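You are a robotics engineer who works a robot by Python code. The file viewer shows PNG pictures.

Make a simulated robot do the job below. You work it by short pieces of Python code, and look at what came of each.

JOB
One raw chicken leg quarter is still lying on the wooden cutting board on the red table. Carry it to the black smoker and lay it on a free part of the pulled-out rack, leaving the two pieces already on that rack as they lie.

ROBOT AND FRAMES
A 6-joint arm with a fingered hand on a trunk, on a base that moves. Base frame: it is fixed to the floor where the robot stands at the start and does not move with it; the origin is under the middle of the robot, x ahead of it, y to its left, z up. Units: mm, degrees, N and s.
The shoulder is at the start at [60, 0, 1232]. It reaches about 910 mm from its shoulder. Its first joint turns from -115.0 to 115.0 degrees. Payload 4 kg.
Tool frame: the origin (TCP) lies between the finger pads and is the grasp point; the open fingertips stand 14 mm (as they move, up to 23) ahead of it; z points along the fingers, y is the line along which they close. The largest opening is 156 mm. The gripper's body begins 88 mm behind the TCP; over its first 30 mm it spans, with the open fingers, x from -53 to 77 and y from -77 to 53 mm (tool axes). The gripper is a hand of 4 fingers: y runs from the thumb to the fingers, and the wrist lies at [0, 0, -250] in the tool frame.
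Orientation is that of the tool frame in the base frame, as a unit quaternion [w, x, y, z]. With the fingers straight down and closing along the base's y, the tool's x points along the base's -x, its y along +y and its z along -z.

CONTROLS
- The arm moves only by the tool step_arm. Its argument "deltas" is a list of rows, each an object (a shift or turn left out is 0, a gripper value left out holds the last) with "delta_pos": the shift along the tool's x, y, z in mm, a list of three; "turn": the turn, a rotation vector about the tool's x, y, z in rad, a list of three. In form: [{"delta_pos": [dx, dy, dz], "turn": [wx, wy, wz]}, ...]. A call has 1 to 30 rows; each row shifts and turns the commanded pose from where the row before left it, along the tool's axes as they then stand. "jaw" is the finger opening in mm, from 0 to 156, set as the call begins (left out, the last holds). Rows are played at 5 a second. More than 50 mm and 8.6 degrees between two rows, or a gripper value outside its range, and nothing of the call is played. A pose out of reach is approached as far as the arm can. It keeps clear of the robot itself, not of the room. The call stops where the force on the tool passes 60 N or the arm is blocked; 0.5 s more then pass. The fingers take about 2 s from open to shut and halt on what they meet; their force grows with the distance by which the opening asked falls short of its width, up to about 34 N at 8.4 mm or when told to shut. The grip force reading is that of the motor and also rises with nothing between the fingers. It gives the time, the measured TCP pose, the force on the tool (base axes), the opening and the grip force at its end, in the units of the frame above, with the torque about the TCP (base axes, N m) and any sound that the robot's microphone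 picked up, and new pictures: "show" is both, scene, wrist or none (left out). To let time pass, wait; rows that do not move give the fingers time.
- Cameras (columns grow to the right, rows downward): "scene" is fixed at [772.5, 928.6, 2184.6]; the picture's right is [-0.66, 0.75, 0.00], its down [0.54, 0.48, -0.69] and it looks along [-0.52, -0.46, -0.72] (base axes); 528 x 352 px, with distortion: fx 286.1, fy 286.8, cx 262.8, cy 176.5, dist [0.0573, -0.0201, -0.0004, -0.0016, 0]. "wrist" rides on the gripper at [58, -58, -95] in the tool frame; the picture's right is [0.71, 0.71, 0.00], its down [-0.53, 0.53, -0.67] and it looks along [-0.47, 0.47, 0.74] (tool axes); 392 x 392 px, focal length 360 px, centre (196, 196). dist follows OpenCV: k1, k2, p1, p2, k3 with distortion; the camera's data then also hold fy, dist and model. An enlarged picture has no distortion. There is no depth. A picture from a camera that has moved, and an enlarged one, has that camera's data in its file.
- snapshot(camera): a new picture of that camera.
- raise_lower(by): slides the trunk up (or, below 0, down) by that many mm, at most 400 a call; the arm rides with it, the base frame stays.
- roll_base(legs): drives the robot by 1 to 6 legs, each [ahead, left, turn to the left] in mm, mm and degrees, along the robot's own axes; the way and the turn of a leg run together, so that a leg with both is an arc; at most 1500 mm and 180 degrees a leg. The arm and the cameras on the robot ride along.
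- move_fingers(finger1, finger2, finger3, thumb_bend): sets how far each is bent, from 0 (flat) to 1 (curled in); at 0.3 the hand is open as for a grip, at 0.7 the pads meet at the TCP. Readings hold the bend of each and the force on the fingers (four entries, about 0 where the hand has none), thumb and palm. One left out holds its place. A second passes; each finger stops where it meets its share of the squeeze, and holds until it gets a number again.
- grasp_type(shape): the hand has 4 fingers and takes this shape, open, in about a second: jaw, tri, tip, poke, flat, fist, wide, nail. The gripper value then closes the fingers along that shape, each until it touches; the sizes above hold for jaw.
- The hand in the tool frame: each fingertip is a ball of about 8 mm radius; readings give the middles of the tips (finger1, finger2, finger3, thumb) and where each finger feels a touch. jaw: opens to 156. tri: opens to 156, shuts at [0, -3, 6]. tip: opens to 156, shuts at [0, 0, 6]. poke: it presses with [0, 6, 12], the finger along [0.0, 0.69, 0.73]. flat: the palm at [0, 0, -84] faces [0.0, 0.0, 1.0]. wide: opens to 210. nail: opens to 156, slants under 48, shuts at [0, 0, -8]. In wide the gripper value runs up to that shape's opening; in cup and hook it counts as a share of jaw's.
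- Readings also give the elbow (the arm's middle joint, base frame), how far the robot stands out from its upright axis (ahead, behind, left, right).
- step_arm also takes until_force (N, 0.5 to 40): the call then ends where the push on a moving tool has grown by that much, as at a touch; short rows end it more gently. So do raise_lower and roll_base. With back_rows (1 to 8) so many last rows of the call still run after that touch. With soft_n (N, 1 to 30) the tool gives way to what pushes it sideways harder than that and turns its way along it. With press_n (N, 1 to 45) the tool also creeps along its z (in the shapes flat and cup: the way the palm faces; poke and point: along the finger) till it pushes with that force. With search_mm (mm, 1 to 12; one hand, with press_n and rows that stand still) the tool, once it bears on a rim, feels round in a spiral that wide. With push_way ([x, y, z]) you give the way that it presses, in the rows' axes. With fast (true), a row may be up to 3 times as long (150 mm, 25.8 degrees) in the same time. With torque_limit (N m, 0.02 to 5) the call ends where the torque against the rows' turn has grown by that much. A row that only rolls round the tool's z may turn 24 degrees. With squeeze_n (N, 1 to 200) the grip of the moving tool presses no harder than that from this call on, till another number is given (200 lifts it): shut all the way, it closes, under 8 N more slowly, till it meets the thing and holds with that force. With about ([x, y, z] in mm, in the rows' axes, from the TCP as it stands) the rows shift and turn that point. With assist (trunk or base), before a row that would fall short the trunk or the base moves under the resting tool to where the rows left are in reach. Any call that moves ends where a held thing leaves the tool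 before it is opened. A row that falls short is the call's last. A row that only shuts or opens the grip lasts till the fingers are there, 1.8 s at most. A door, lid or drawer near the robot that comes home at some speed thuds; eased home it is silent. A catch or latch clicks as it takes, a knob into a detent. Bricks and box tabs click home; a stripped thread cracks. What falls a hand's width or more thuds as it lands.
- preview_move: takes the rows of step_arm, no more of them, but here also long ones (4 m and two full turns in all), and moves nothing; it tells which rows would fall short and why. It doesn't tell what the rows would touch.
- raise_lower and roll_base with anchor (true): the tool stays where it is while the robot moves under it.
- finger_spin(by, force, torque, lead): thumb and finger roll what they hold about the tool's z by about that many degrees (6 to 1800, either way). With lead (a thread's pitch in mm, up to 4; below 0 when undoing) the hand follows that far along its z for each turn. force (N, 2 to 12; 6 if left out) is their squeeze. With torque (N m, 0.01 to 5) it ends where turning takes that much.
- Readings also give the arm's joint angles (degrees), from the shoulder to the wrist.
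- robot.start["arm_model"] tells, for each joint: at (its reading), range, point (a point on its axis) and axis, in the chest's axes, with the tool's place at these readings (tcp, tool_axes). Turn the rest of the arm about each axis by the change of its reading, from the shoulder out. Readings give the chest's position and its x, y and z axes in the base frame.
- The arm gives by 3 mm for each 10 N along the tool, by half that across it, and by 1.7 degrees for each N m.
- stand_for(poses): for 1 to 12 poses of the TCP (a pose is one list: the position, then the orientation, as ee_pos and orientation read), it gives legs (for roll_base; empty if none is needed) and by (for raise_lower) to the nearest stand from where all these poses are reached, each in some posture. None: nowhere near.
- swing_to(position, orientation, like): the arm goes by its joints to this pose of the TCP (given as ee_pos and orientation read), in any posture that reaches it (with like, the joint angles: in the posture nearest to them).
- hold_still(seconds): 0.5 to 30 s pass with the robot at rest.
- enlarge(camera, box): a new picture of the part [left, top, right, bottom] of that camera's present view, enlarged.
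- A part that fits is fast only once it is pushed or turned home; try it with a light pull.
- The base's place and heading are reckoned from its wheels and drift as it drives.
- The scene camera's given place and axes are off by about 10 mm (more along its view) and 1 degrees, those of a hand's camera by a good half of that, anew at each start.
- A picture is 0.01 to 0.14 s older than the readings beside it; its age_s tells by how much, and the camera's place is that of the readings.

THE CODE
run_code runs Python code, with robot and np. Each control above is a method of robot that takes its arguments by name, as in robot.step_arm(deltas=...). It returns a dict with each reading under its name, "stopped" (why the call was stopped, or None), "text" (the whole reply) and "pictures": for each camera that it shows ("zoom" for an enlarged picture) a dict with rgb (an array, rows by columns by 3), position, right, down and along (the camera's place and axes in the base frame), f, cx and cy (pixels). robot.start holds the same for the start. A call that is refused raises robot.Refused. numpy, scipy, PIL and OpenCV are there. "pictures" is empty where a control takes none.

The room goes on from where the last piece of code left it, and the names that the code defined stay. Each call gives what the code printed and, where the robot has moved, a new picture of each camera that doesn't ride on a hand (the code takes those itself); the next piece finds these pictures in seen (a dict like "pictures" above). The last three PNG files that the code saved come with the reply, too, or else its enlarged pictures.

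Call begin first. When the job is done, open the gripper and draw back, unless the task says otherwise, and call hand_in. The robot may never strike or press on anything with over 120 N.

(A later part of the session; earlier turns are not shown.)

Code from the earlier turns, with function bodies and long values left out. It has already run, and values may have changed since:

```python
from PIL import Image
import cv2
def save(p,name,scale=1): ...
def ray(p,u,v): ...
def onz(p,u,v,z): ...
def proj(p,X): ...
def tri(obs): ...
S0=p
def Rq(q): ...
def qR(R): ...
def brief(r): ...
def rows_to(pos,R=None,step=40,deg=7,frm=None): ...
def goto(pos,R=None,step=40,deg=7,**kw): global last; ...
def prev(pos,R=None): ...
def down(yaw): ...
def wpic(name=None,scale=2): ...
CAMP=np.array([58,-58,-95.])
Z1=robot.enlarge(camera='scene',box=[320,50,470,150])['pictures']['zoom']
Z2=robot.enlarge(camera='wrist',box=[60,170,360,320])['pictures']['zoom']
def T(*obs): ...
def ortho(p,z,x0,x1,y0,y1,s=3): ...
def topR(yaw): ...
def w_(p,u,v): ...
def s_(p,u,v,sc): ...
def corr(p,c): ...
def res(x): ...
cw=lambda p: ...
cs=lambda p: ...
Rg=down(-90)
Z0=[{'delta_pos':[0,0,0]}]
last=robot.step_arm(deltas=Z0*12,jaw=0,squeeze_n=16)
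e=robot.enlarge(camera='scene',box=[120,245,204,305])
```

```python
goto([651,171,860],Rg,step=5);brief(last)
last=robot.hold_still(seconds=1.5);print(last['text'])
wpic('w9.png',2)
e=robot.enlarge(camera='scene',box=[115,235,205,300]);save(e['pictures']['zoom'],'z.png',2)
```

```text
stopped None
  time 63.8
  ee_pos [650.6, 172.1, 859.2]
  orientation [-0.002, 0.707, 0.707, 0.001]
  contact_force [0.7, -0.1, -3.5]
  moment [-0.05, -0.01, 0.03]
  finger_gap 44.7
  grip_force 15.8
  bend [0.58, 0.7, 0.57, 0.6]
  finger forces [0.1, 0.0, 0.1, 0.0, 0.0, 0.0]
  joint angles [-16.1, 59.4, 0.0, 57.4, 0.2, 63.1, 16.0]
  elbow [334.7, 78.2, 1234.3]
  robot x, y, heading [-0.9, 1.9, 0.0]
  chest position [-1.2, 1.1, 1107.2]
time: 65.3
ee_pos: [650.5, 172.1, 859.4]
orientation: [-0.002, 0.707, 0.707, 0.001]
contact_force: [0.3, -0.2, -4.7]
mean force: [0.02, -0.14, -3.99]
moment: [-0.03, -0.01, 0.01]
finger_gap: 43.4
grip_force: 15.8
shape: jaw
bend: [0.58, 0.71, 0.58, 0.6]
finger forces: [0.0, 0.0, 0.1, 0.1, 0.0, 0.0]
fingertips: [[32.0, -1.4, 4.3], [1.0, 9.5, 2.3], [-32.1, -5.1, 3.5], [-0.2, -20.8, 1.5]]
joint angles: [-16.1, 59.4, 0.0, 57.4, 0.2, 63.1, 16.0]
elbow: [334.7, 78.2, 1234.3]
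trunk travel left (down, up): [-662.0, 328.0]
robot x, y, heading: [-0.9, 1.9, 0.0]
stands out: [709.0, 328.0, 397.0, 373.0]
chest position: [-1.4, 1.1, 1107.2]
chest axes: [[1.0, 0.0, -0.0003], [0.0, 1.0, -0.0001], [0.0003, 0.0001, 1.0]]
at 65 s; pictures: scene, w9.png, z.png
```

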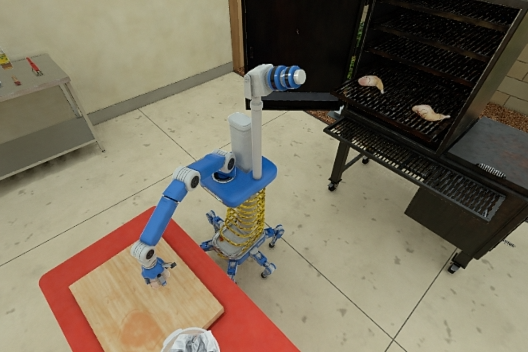

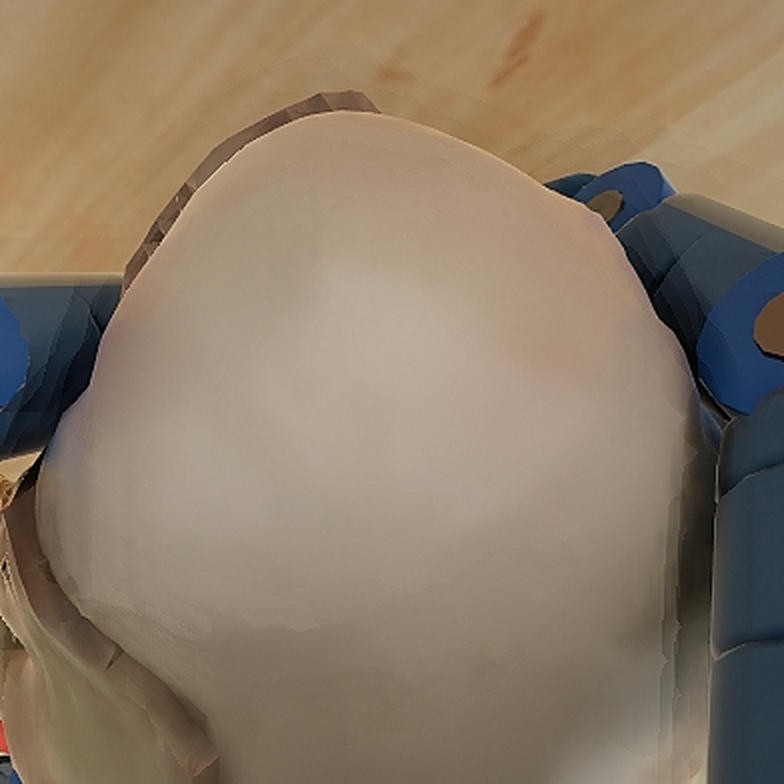

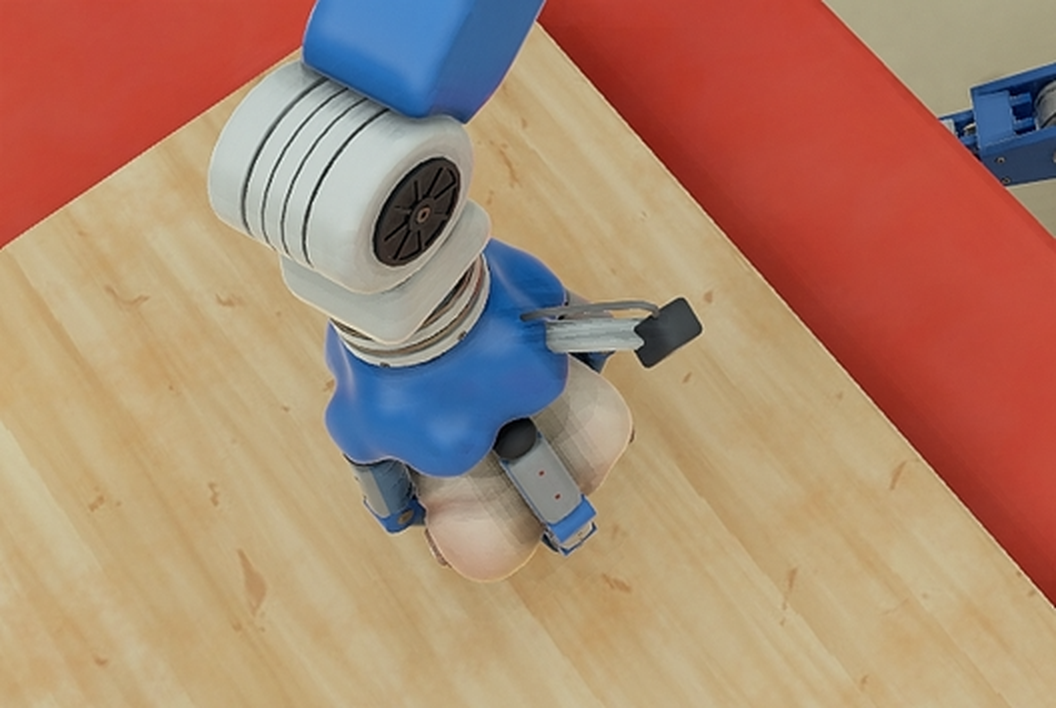

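```python
goto([620,160,960],Rg,step=15);goto([450,60,1080],Rg,step=20);brief(last)
last=robot.raise_lower(by=300);brief(last);print(last['stands out'])
a=ortho(cs(Z1),1222,-1250,-700,50,850,1.2);b=ortho(cw(Z2),1222,-1250,-700,50,850,1.2)
Image.fromarray(np.vstack([a,b])).save('o.png')
for uv in [(612,273),(850,275)]: print('door',onz(cs(S0),uv[0]/2.5,uv[1]/2.5,930))
for uv in [(395,515),(750,878)]: print('table',onz(cs(S0),uv[0]/2.5,uv[1]/2.5,760))
```

```text
stopped None
  time 70.4
  ee_pos [449.7, 60.3, 1078.2]
  orientation [0.0, 0.707, 0.707, 0.001]
  contact_force [0.1, -0.2, -4.3]
  moment [-0.02, 0.0, 0.0]
  finger_gap 40.8
  grip_force 15.9
  bend [0.6, 0.72, 0.59, 0.61]
  finger forces [0.0, 0.1, 0.0, 0.0, 0.0, 0.0]
  joint angles [-8.7, 3.0, 0.0, 107.0, 0.1, 69.9, 8.7]
  elbow [114.1, 6.5, 1415.8]
  robot x, y, heading [-0.9, 1.9, 0.0]
  chest position [-1.7, 1.0, 1107.2]
  stopped None
  time 74.5
  ee_pos [450.4, 59.8, 1378.9]
  orientation [0.0, 0.707, 0.707, 0.0]
  contact_force [0.0, 1.1, -4.6]
  moment [-0.04, 0.02, 0.03]
  finger_gap 40.7
  grip_force 16.2
  bend [0.6, 0.72, 0.59, 0.61]
  finger forces [0.0, 0.0, 0.1, 0.1, 0.1, 0.0]
  joint angles [-8.7, 3.1, 0.0, 106.7, 0.0, 70.2, 8.8]
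  elbow [113.5, 7.6, 1714.0]
  robot x, y, heading [-0.9, 1.9, 0.0]
  chest position [0.1, -0.6, 1405.8]
[507.0, 328.0, 396.0, 373.0]
door [-571.28 -462.25  930.  ]
door [-1072.47    90.73   930.  ]
table [ 382.35 -284.24  760.  ]
table [411.84 848.93 760.  ]
at 75 s; pictures: scene, o.png
```

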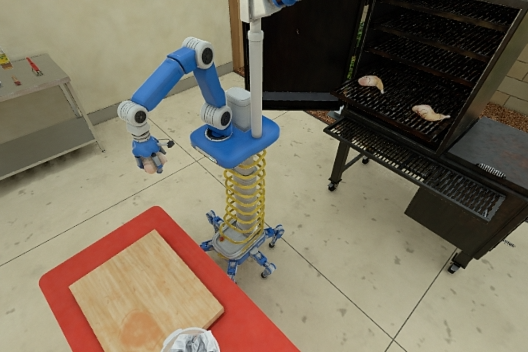

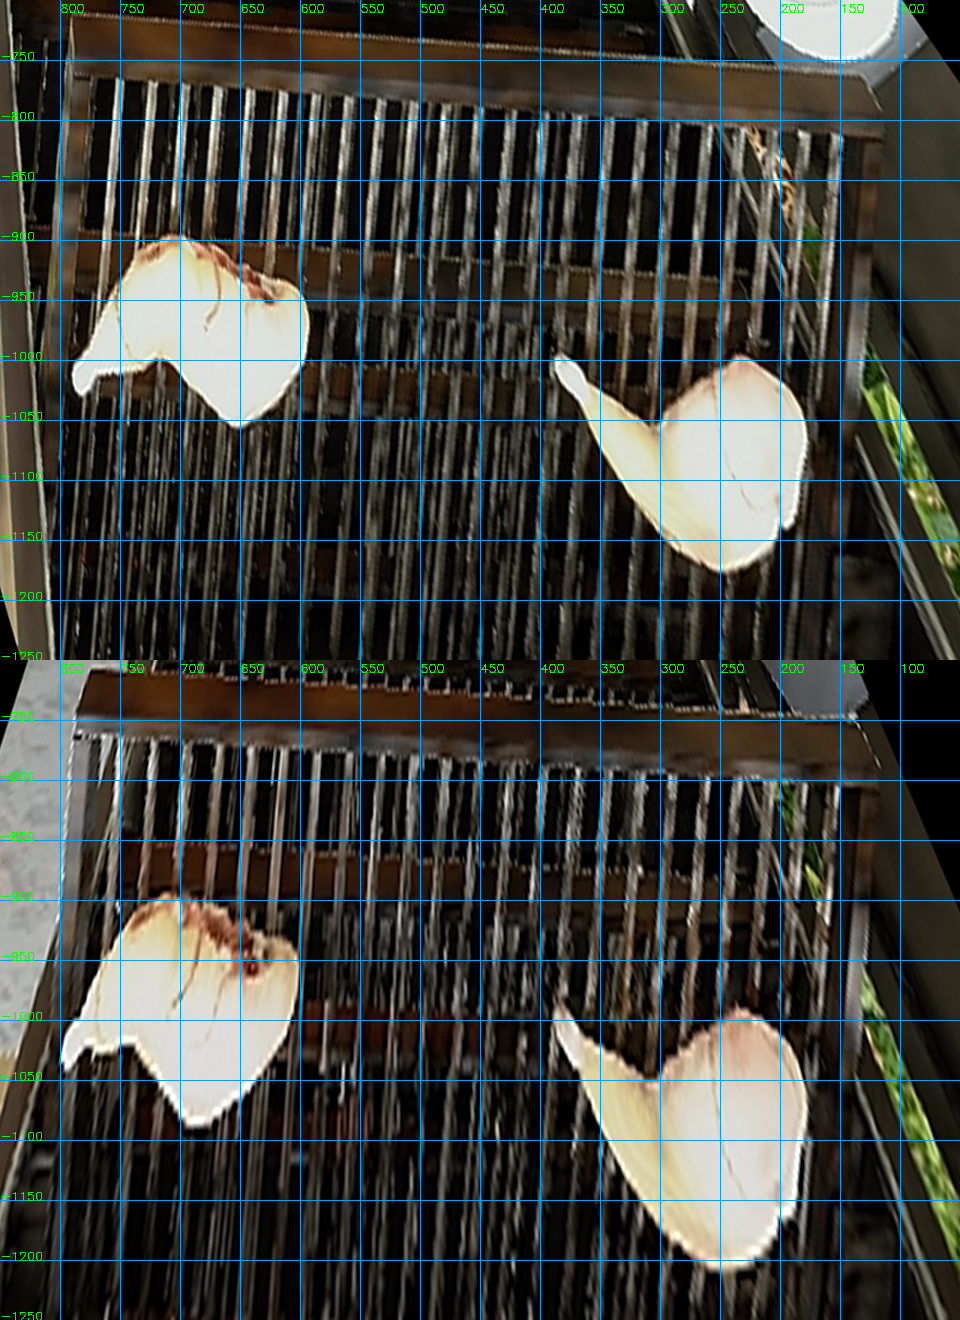

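```python
last=robot.roll_base(legs=[[-170,400,0]]);brief(last)
if not last['stopped']:
    last=robot.roll_base(legs=[[0,0,90]]);brief(last)
```

```text
stopped None
  time 80.8
  ee_pos [284.2, 450.0, 1377.8]
  orientation [-0.001, 0.706, 0.708, -0.002]
  contact_force [0.0, 0.6, -4.8]
  moment [0.0, 0.02, 0.0]
  finger_gap 40.2
  grip_force 15.9
  bend [0.6, 0.72, 0.59, 0.61]
  finger forces [0.0, 0.0, 0.1, 0.0, 0.0, 0.1]
  joint angles [-8.8, 3.1, 0.0, 106.6, 0.0, 70.3, 8.8]
  elbow [-56.0, 396.2, 1715.2]
  robot x, y, heading [-169.8, 385.7, 0.1]
  chest position [-165.6, 389.9, 1406.9]
  stopped None
  time 91.7
  ee_pos [-216.5, 840.8, 1378.6]
  orientation [-0.001, 0.015, 1.0, 0.0]
  contact_force [0.3, 0.2, -3.6]
  moment [0.0, 0.0, -0.01]
  finger_gap 40.2
  grip_force 16.4
  bend [0.6, 0.72, 0.6, 0.61]
  finger forces [0.1, 0.0, 0.1, 0.0, 0.1, 0.1]
  joint angles [-8.8, 3.2, 0.0, 106.6, 0.0, 70.3, 8.8]
  elbow [-171.0, 502.6, 1711.9]
  robot x, y, heading [-166.4, 390.6, 88.7]
  chest position [-169.2, 390.4, 1404.5]
at 92 s; pictures: scene
```

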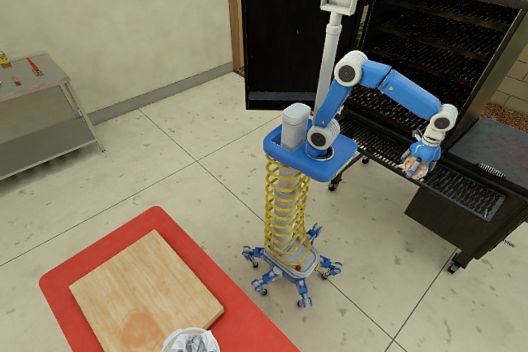

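```python
ZA=robot.enlarge(camera='scene',box=[380,120,470,190])['pictures']['zoom'];save(ZA,'z.png',2);PA=last
last=robot.roll_base(legs=[[0,0,86]]);brief(last)
ZB=robot.enlarge(camera='scene',box=[300,30,480,170])['pictures']['zoom'];save(ZB,'zb.png',2)
WB=wpic('w.png',2)
```

```text
stopped None
  time 102.0
  ee_pos [-623.1, 388.3, 1378.8]
  orientation [0.001, -0.659, 0.752, -0.001]
  contact_force [-0.4, -0.1, -4.3]
  moment [0.0, -0.03, -0.05]
  finger_gap 40.2
  grip_force 16.2
  bend [0.61, 0.72, 0.6, 0.61]
  finger forces [0.1, 0.0, 0.1, 0.1, 0.0, 0.0]
  joint angles [-8.8, 3.1, 0.0, 106.6, 0.0, 70.4, 8.8]
  elbow [-280.5, 395.0, 1715.9]
  robot x, y, heading [-171.6, 391.3, 172.8]
  chest position [-169.0, 388.4, 1405.3]
at 102 s; pictures: scene, z.png, zb.png, w.png
```

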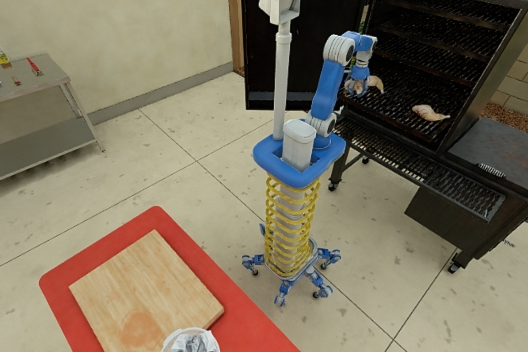

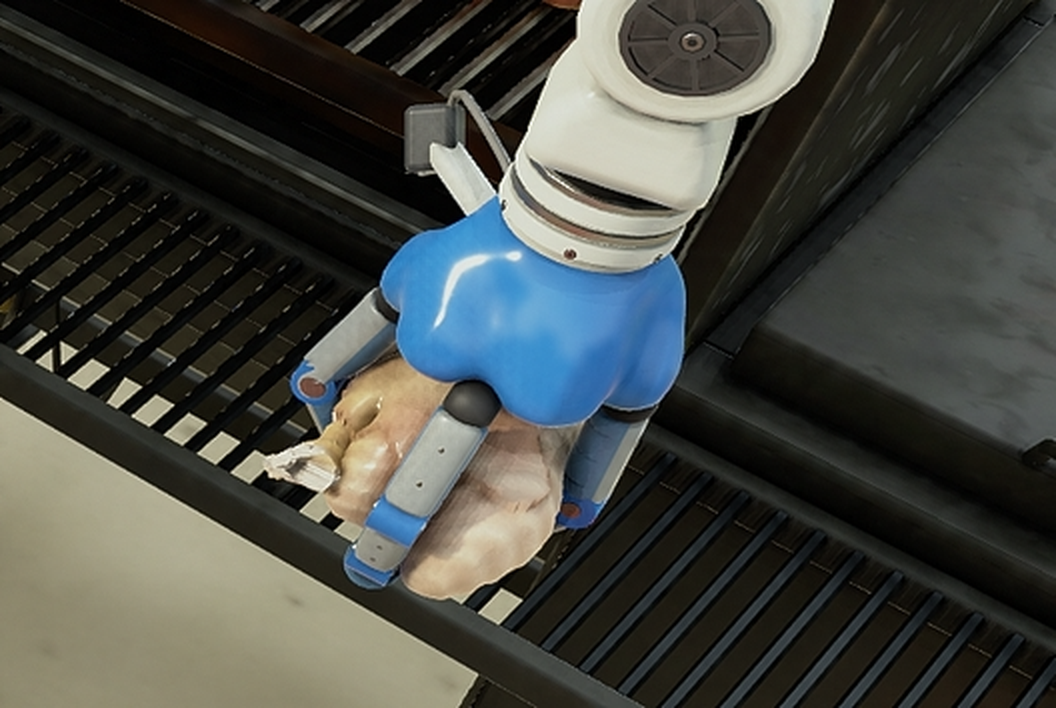

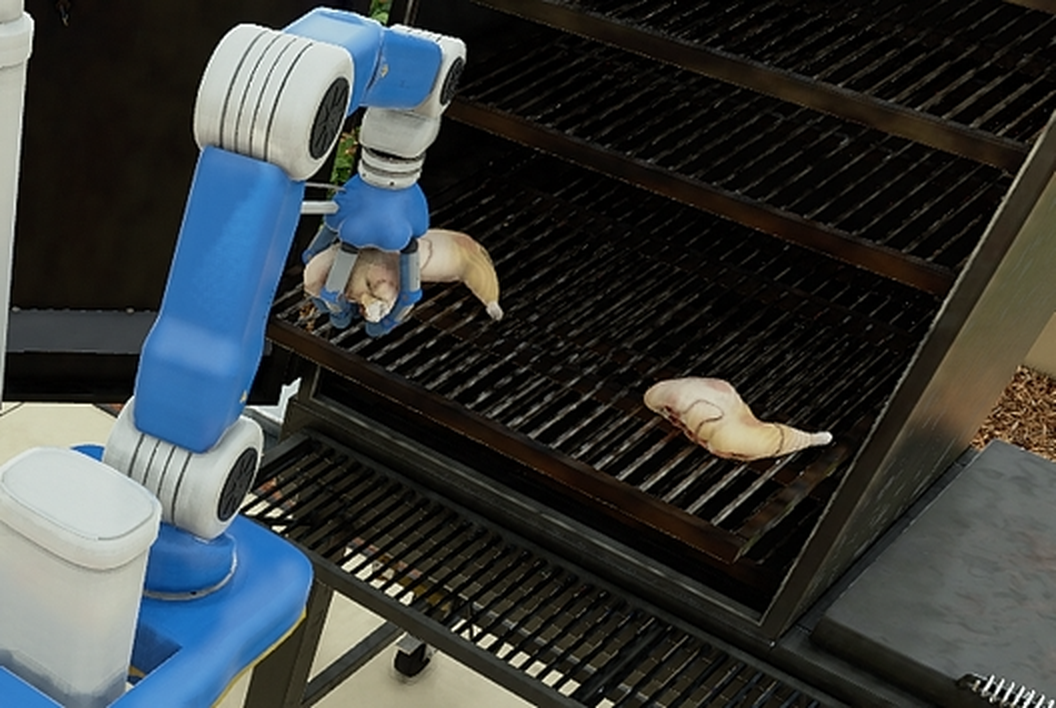

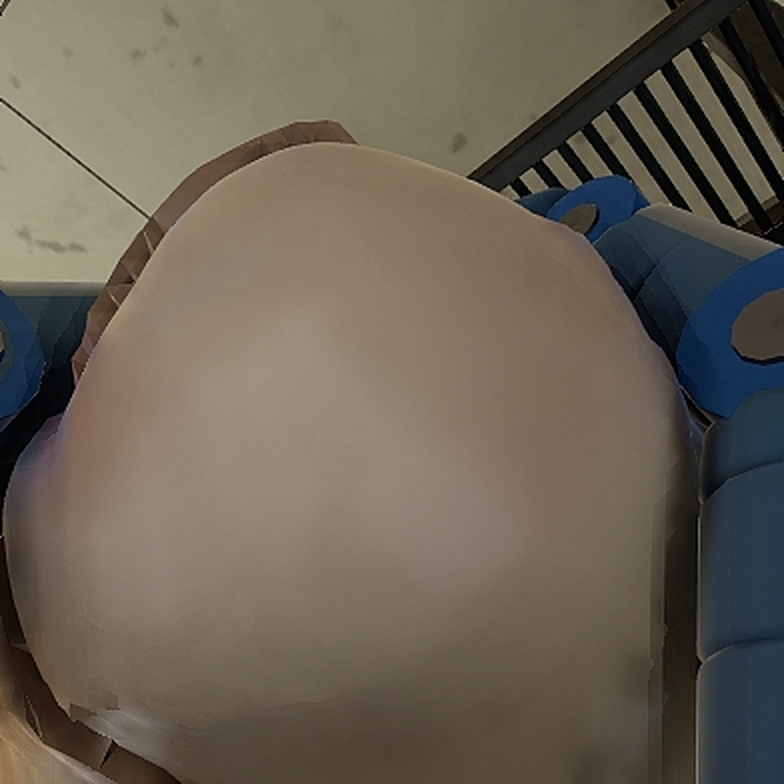

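```python
def overlay(Z,r,name,sc=2,extra=()):
    im=cv2.resize(Z['rgb'],None,fx=sc,fy=sc,interpolation=cv2.INTER_CUBIC);q=cs(Z)
    R=Rq(r['orientation']);P=np.array(r['ee_pos'])
    pts=[P+R.apply(a) for a in ([0,0,0],[0,0,-84],[0,0,-135],[0,0,-180],[0,0,-250],CAMP)]+[P+R.apply(t) for t in r['fingertips']]+[np.array(r['elbow'])]
    for X in pts: cv2.circle(im,tuple(int(a) for a in (proj(q,X)+0.3)*sc),4,(255,0,0),-1)
    for X in extra: cv2.circle(im,tuple(int(a) for a in (proj(q,X)+0.3)*sc),4,(0,255,0),-1)
    Image.fromarray(im).save(name)
overlay(ZA,PA,'za.png')
last=robot.roll_base(legs=[[160,0,0]]);brief(last);print(last['stands out'])
ZB=robot.enlarge(camera='scene',box=[330,20,480,140])['pictures']['zoom']
TG=np.array([-897,463,1220.])
overlay(ZB,last,'zb.png',extra=[TG])
```

```text
stopped None
  time 105.3
  ee_pos [-779.1, 407.6, 1380.1]
  orientation [0.001, -0.659, 0.752, 0.0]
  contact_force [0.9, -0.6, -4.9]
  moment [0.04, 0.0, -0.04]
  finger_gap 40.2
  grip_force 16.0
  bend [0.61, 0.72, 0.6, 0.61]
  finger forces [0.0, 0.0, 0.1, 0.1, 0.0, 0.1]
  joint angles [-8.8, 3.2, 0.0, 106.6, 0.0, 70.4, 8.8]
  elbow [-439.4, 415.0, 1714.1]
  robot x, y, heading [-323.6, 410.2, 172.4]
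  chest position [-324.5, 407.3, 1406.3]
[506.0, 326.0, 399.0, 373.0]
at 105 s; pictures: scene, za.png, zb.png
```

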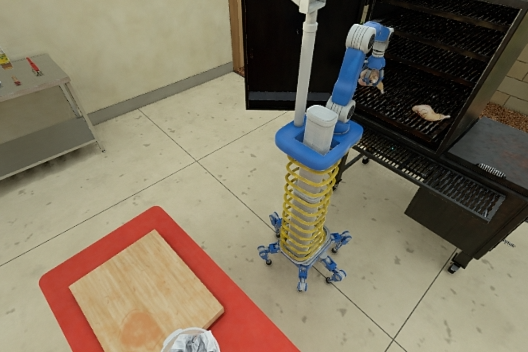

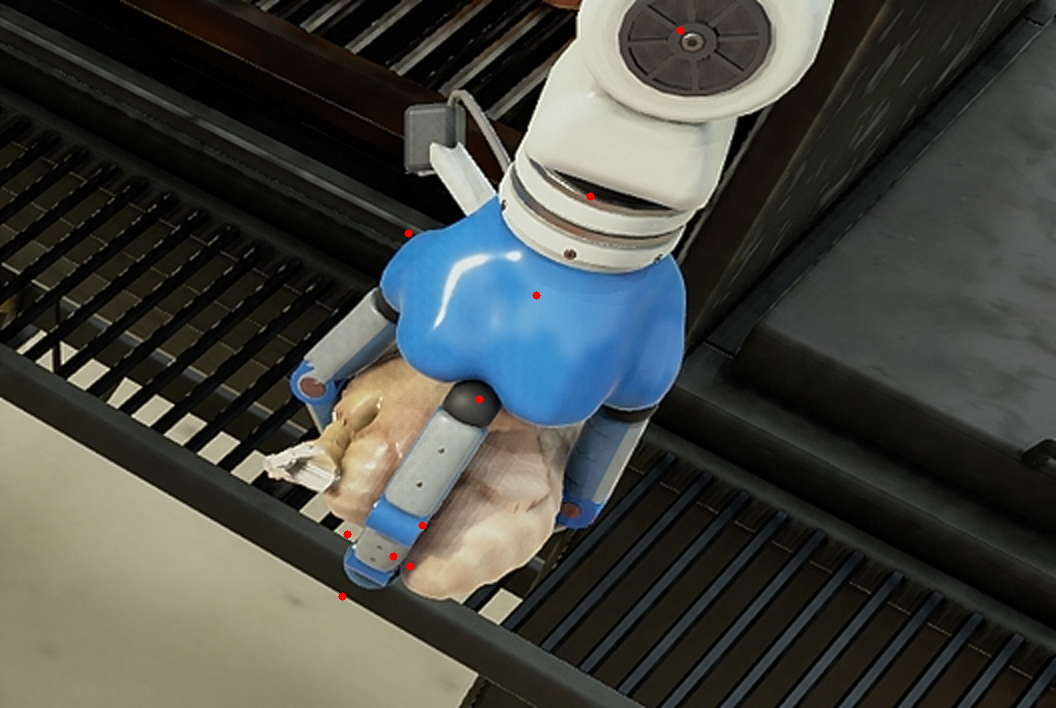

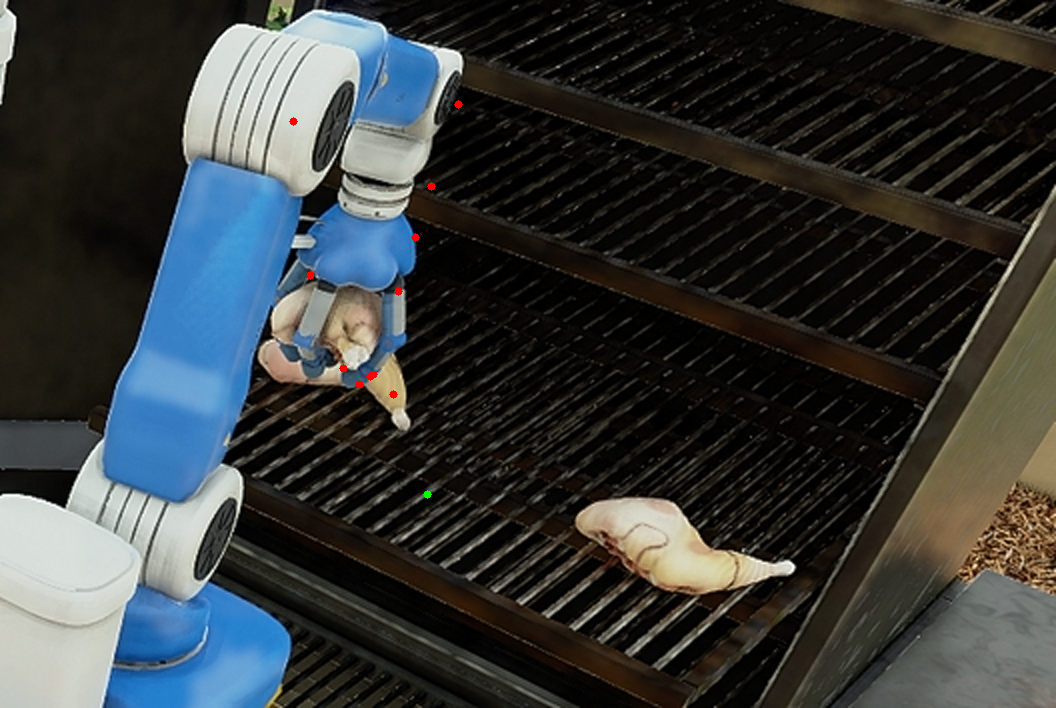

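```python
Rp=Rq(last['orientation'])
yaw=(Rp*down(0).inv()).as_euler('zyx',degrees=True);print(yaw)
Rp=down(yaw[0])
prev([-860,505,1345],Rp)
goto([-860,505,1345],Rp,step=15);brief(last);PC=last
ZC2=robot.enlarge(camera='scene',box=[340,25,460,125])['pictures']['zoom']
overlay(ZC2,last,'zb.png',sc=3,extra=[TG])
WC=wpic('w.png',2.5)
```

```text
[82.46 -0.09  0.08]
every row is in reach
fingertips at the last pose, as now bent (base frame): [[-862.0, 478.0, 1341.0], [-867.0, 506.0, 1343.0], [-851.0, 535.0, 1340.0], [-842.0, 504.0, 1343.0]]
  stopped None
  time 108.3
  ee_pos [-857.9, 506.8, 1343.6]
  orientation [0.001, -0.659, 0.752, -0.001]
  contact_force [-0.1, 0.7, -4.0]
  moment [-0.01, 0.04, -0.02]
  finger_gap 40.2
  grip_force 16.3
  bend [0.61, 0.72, 0.6, 0.61]
  finger forces [0.0, 0.0, 0.0, 0.0, 0.1, 0.0]
  joint angles [3.1, 20.6, 0.0, 90.0, 0.0, 69.5, -3.1]
  elbow [-526.8, 443.0, 1684.5]
  robot x, y, heading [-323.8, 410.2, 172.4]
  chest position [-325.4, 408.8, 1406.7]
at 108 s; pictures: scene, zb.png, w.png
```

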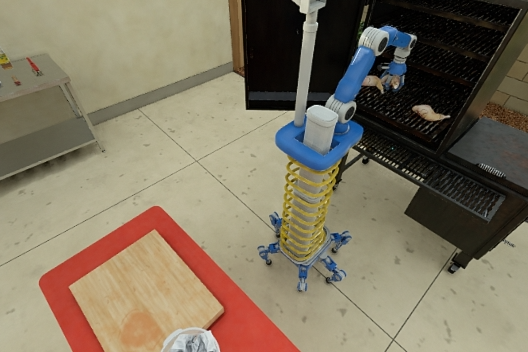

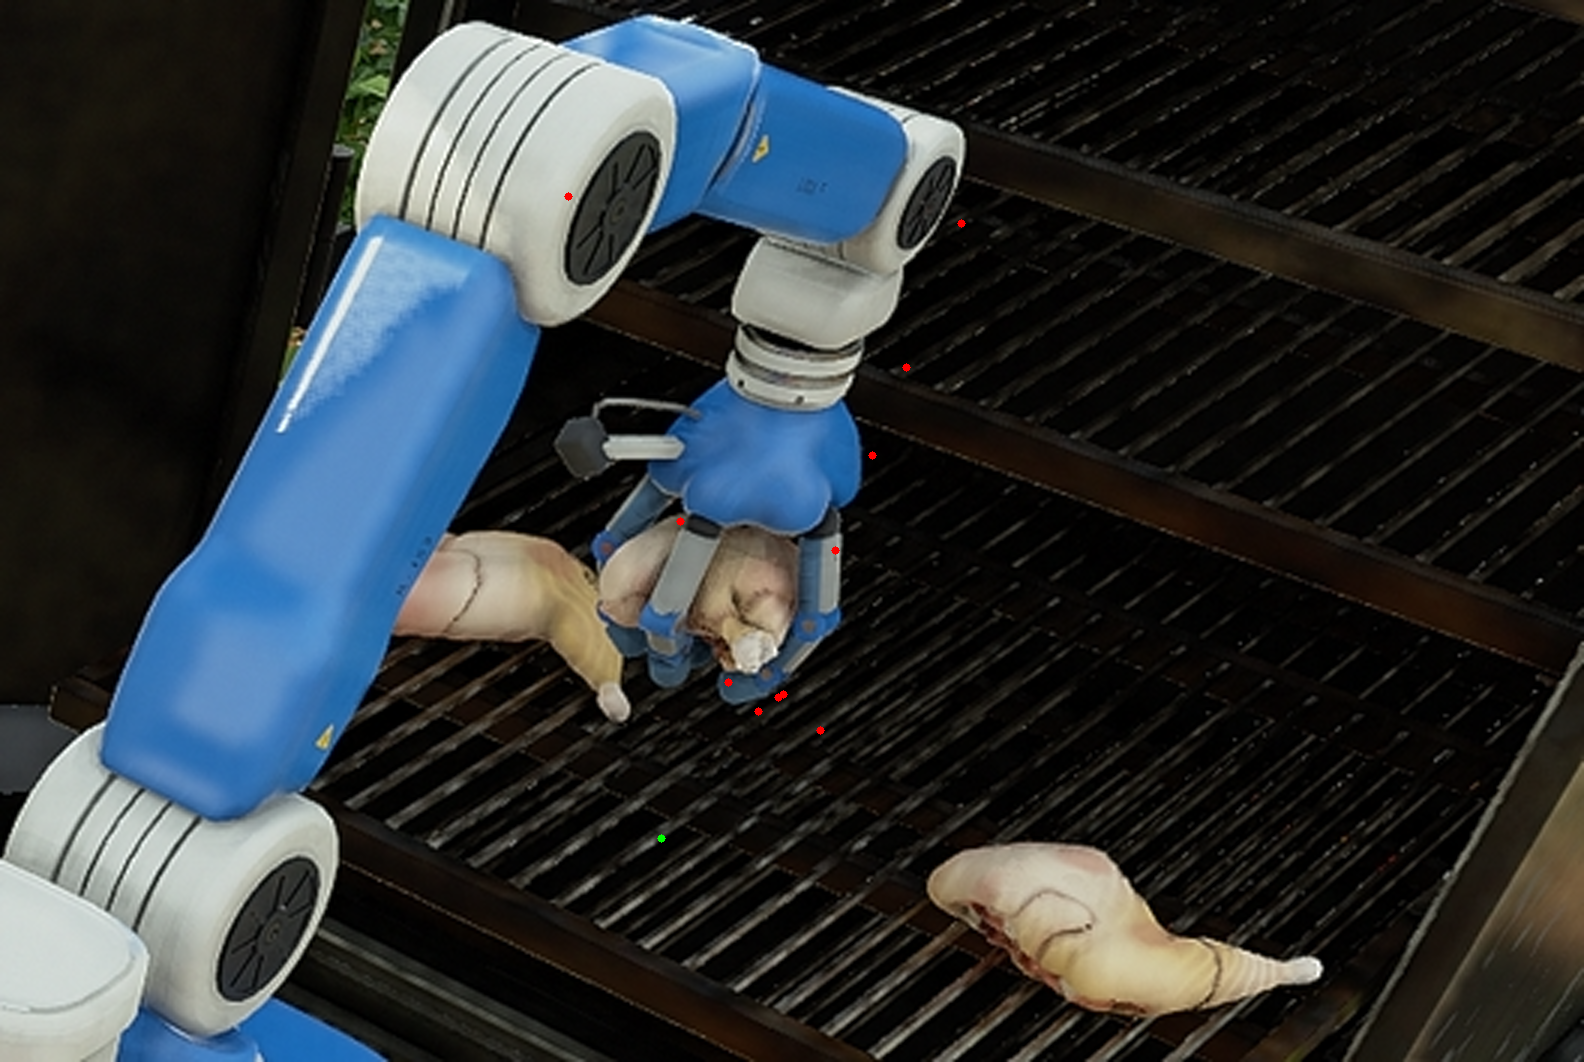

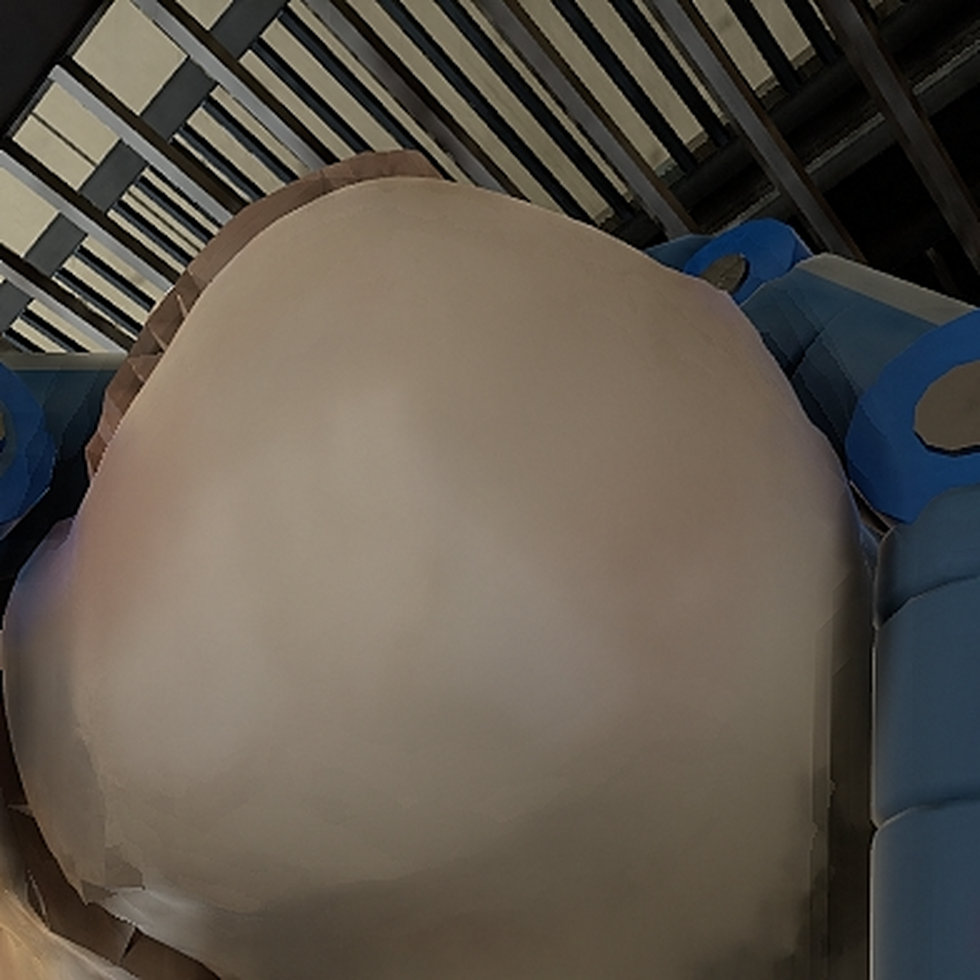

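```python
R=Rq(PC['orientation']);P=np.array(PC['ee_pos'])
for i,uv in ((0,(630,640)),(2,(735,688)),(3,(667,671))):
    X=P+R.apply(PC['fingertips'][i]);Y=onz(cs(ZC2),uv[0]/3-.3,uv[1]/3-.3,X[2]);print(i,X,Y,Y-X)
q=cw(WC)
for z in (1210,1220,1230):
    print(z,'rim',[onz(q,u/2.5,v/2.5,z).round(0) for u,v in ((0,143),(103,0))])
    print('  bars',[onz(q,u/2.5,v/2.5,z).round(0) for u,v in ((305,0),(495,190),(487,0),(680,235),(660,0),(845,255),(835,0),(980,250))])
Image.fromarray(ortho(q,1220,-950,-720,330,560,4)).save('o.png')
```

```text
0 [-859.95  478.32 1340.7 ] [-865.03  418.57 1340.7 ] [ -5.09 -59.75   0.  ]
2 [-848.71  535.74 1339.62] [-858.48  483.03 1339.62] [ -9.77 -52.71   0.  ]
3 [-839.12  504.62 1342.15] [-845.12  449.44 1342.15] [ -6.   -55.17   0.  ]
1210 rim [array([-767.,  585., 1210.]), array([-774.,  538., 1210.])]
  bars [array([-810.,  509., 1210.]), array([-871.,  517., 1210.]), array([-842.,  484., 1210.]), array([-917.,  496., 1210.]), array([-872.,  459., 1210.]), array([-956.,  472., 1210.]), array([-903.,  435., 1210.]), array([-983.,  448., 1210.])]
1220 rim [array([-768.,  579., 1220.]), array([-776.,  534., 1220.])]
  bars [array([-810.,  506., 1220.]), array([-868.,  514., 1220.]), array([-840.,  482., 1220.]), array([-912.,  493., 1220.]), array([-869.,  458., 1220.]), array([-950.,  471., 1220.]), array([-899.,  435., 1220.]), array([-975.,  448., 1220.])]
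1230 rim [array([-770.,  572., 1230.]), array([-777.,  529., 1230.])]
  bars [array([-810.,  503., 1230.]), array([-866.,  510., 1230.]), array([-839.,  480., 1230.]), array([-908.,  491., 1230.]), array([-867.,  458., 1230.]), array([-943.,  469., 1230.]), array([-894.,  435., 1230.]), array([-968.,  448., 1230.])]
at 108 s; pictures: o.png
```

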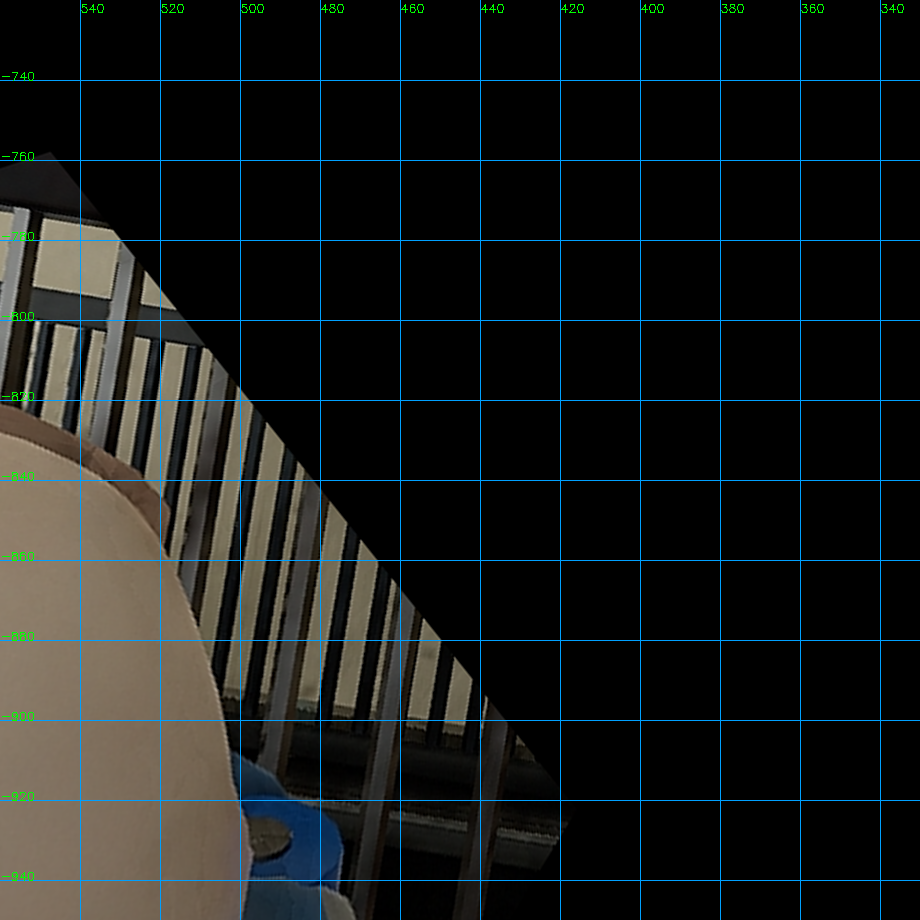

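```python
goto([-890,517,1340],Rp,step=12)
goto([-890,517,1280],Rp,step=6,until_force=3);brief(last);PD=last
ZD=robot.enlarge(camera='scene',box=[345,45,465,135])['pictures']['zoom'];save(ZD,'zb.png',2.5)
WD=wpic('w.png',2.5)
```

```text
stopped None
  time 112.4
  ee_pos [-892.2, 516.8, 1279.9]
  orientation [-0.004, -0.659, 0.752, 0.001]
  contact_force [-0.6, -0.4, -3.2]
  moment [0.0, -0.01, -0.01]
  finger_gap 40.2
  grip_force 15.7
  bend [0.61, 0.72, 0.6, 0.61]
  finger forces [0.0, 0.1, 0.0, 0.1, 0.1, 0.0]
  joint angles [3.7, 30.0, 0.0, 86.9, 0.4, 62.8, -3.9]
  elbow [-567.5, 454.1, 1653.2]
  robot x, y, heading [-323.8, 410.2, 172.4]
  chest position [-325.9, 409.8, 1406.1]
at 112 s; pictures: scene, zb.png, w.png
```

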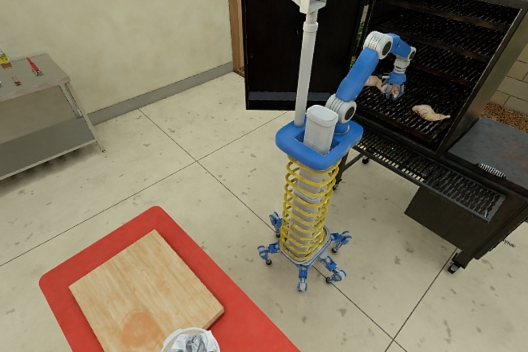

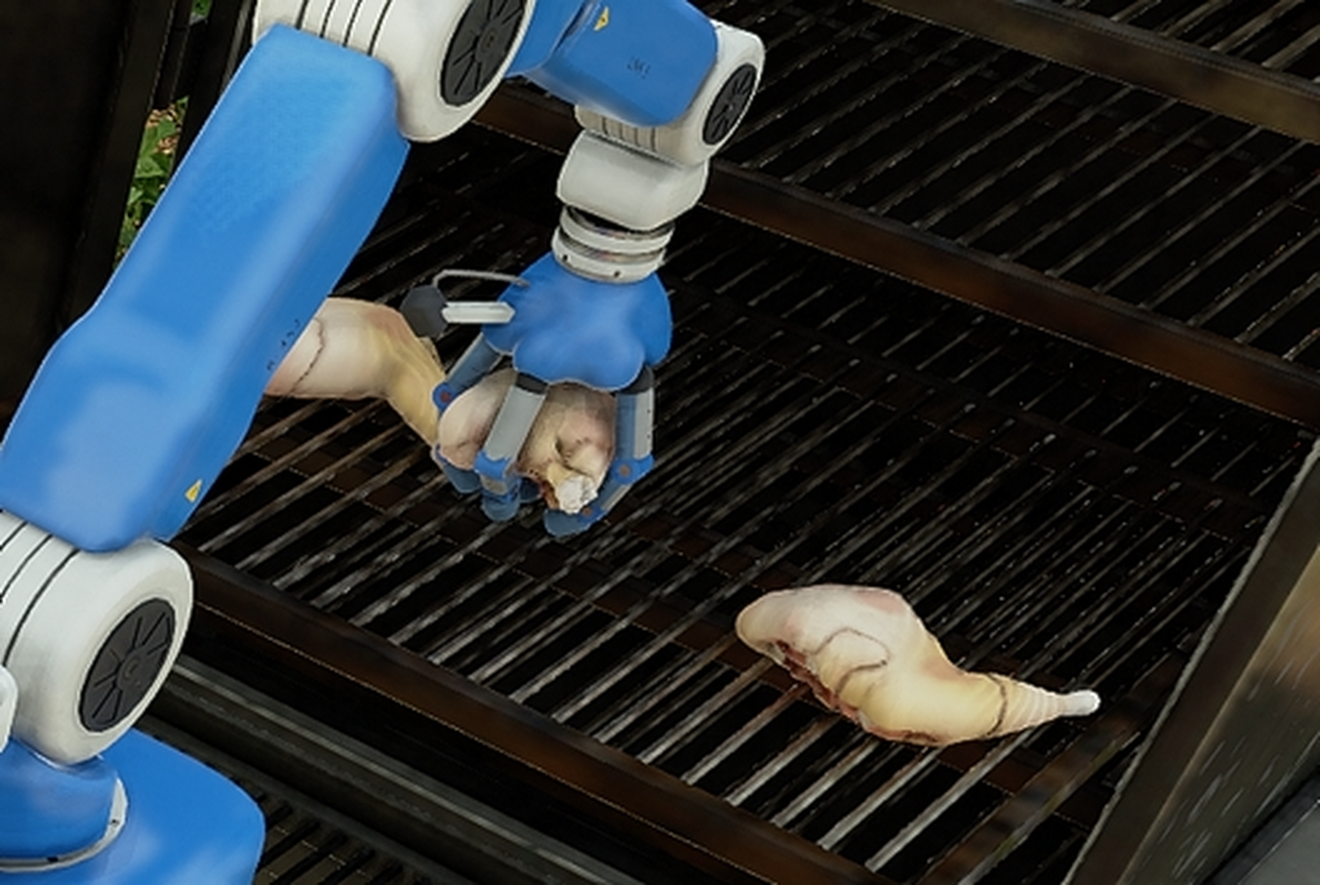

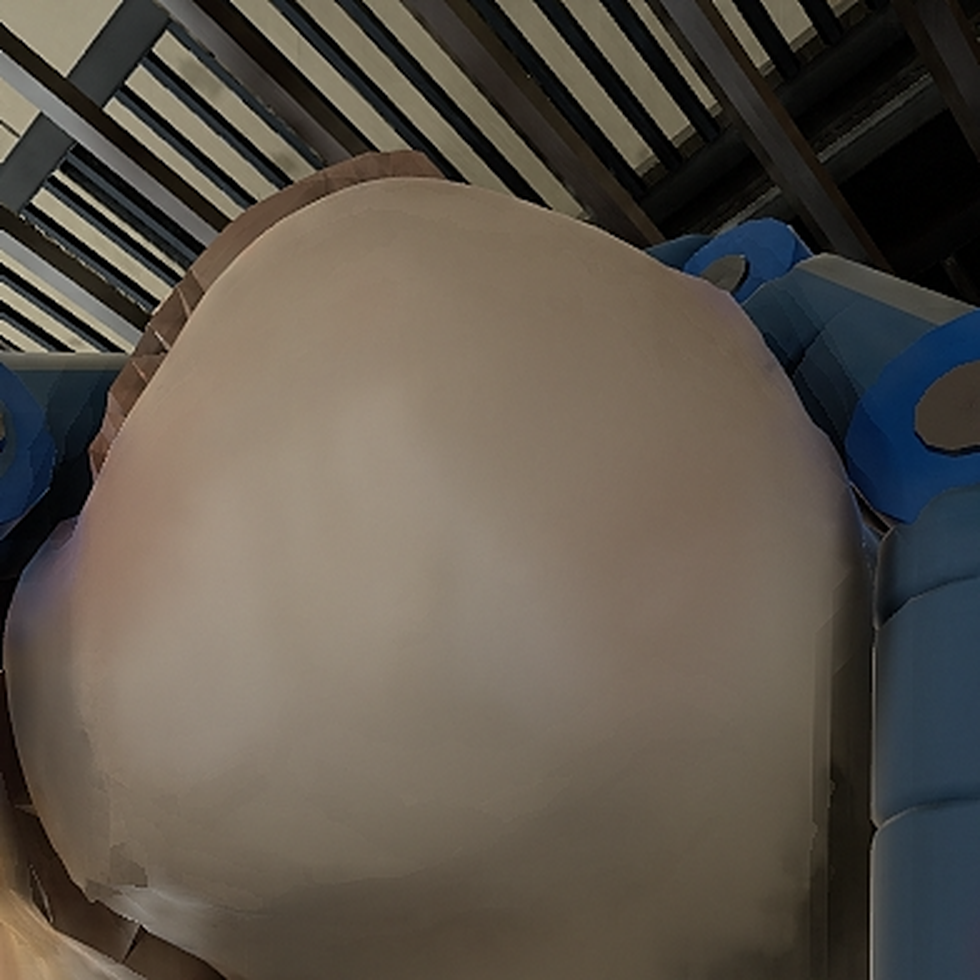

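```python
th=np.radians(8.9);nrm=np.array([np.sin(th),np.cos(th),0])
barsC=[(62,72),(150,8),(312,4),(490,4),(662,4),(838,4)]
barsD=[(15,250),(10,68),(175,4),(420,4),(675,4),(915,4)]
for z in (1200,1210,1220,1230):
    a=np.array([onz(cw(WC),u/2.5,v/2.5,z)@nrm for u,v in barsC]);b=np.array([onz(cw(WD),u/2.5,v/2.5,z)@nrm for u,v in barsD])
    print(z,a.round(1),np.diff(a).mean().round(2),b.round(1),np.diff(b).mean().round(2))
R=Rq(PD['orientation']);P=np.array(PD['ee_pos'])
print([( (P+R.apply(t))@nrm).round(1) for t in PD['fingertips']],PD['fingertips'])
```

```text
1200 [438.3 409.6 380.4 349.4 319.5 289.1] -29.84 [443.4 411.3 381.  350.5 318.7 288.9] -30.9
1210 [432.7 405.3 377.4 347.7 319.1 289.9] -28.57 [435.7 405.4 377.  348.3 318.4 290.4] -29.06
1220 [427.2 401.  374.3 345.9 318.6 290.7] -27.29 [428.  399.6 373.  346.1 318.1 291.9] -27.22
1230 [421.7 396.7 371.3 344.2 318.1 291.6] -26.02 [420.2 393.8 369.  343.9 317.8 293.4] -25.38
[np.float64(344.1), np.float64(371.3), np.float64(402.5), np.float64(373.3)] [[28.5, -1.7, 2.9], [1.1, 7.0, 1.3], [-29.9, -5.3, 4.0], [-0.3, -18.9, 1.5]]
at 112 s; pictures: none, as the robot has not moved
```

```python
goto([-891,517,1250],Rp,step=5,until_force=2.5);print(last['ee_pos'],last['contact_force'])
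if not last['stopped']:
    goto([-891,517,1226],Rp,step=1.5,until_force=2.5)
brief(last)
last=robot.hold_still(seconds=0.6);print(last['text'])
ZD=robot.enlarge(camera='scene',box=[350,60,450,130])['pictures']['zoom'];save(ZD,'zb.png',2.5)
WD2=wpic('w.png',2)
```

```text
[-890.6, 517.8, 1248.1] [0.4, -0.2, -4.2]
STOP stopped in row 12: the force on the tool changed by as much as was asked; the commanded pose now lies on the row's line, as far along as the tool got
  stopped stopped in row 12: the force on the tool changed by as much as was asked; the commanded pose now lies on the row's line, as far along as the tool got
  time 117.3
  ee_pos [-889.7, 516.4, 1231.8]
  orientation [0.002, -0.658, 0.753, -0.001]
  contact_force [0.1, 0.0, -3.9]
  moment [0.02, 0.0, 0.01]
  finger_gap 40.3
  grip_force 16.0
  bend [0.61, 0.72, 0.6, 0.61]
  finger forces [0.1, 0.0, 0.8, 0.0, 0.0, 0.0]
  joint angles [3.4, 33.7, 0.0, 89.5, -0.1, 57.1, -3.3]
  elbow [-583.1, 457.2, 1642.8]
  robot x, y, heading [-323.8, 410.2, 172.4]
  chest position [-325.7, 409.8, 1406.1]
time: 117.9
ee_pos: [-889.7, 516.4, 1231.8]
orientation: [0.002, -0.658, 0.753, -0.001]
contact_force: [0.6, -0.2, -3.1]
mean force: [0.3, 0.37, -3.39]
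moment: [0.03, -0.02, -0.06]
finger_gap: 40.3
grip_force: 16.1
shape: jaw
bend: [0.61, 0.72, 0.6, 0.61]
finger forces: [0.0, 0.0, 0.9, 0.1, 0.0, 0.0]
fingertips: [[28.5, -1.7, 2.9], [1.1, 7.0, 1.3], [-28.4, -4.4, 4.0], [-0.3, -18.9, 1.5]]
touch: [-, -, [-27.1, -0.1, 13.0], -]
joint angles: [3.5, 33.7, 0.0, 89.5, -0.1, 57.0, -3.3]
elbow: [-583.1, 457.2, 1642.8]
trunk travel left (down, up): [-961.0, 29.0]
robot x, y, heading: [-323.8, 410.2, 172.4]
stands out: [631.0, 326.0, 396.0, 373.0]
chest position: [-325.7, 409.8, 1406.1]
chest axes: [[-0.9912, 0.1321, -0.0002], [-0.1321, -0.9912, 0.0001], [-0.0002, 0.0001, 1.0]]
at 118 s; pictures: scene, zb.png, w.png
```

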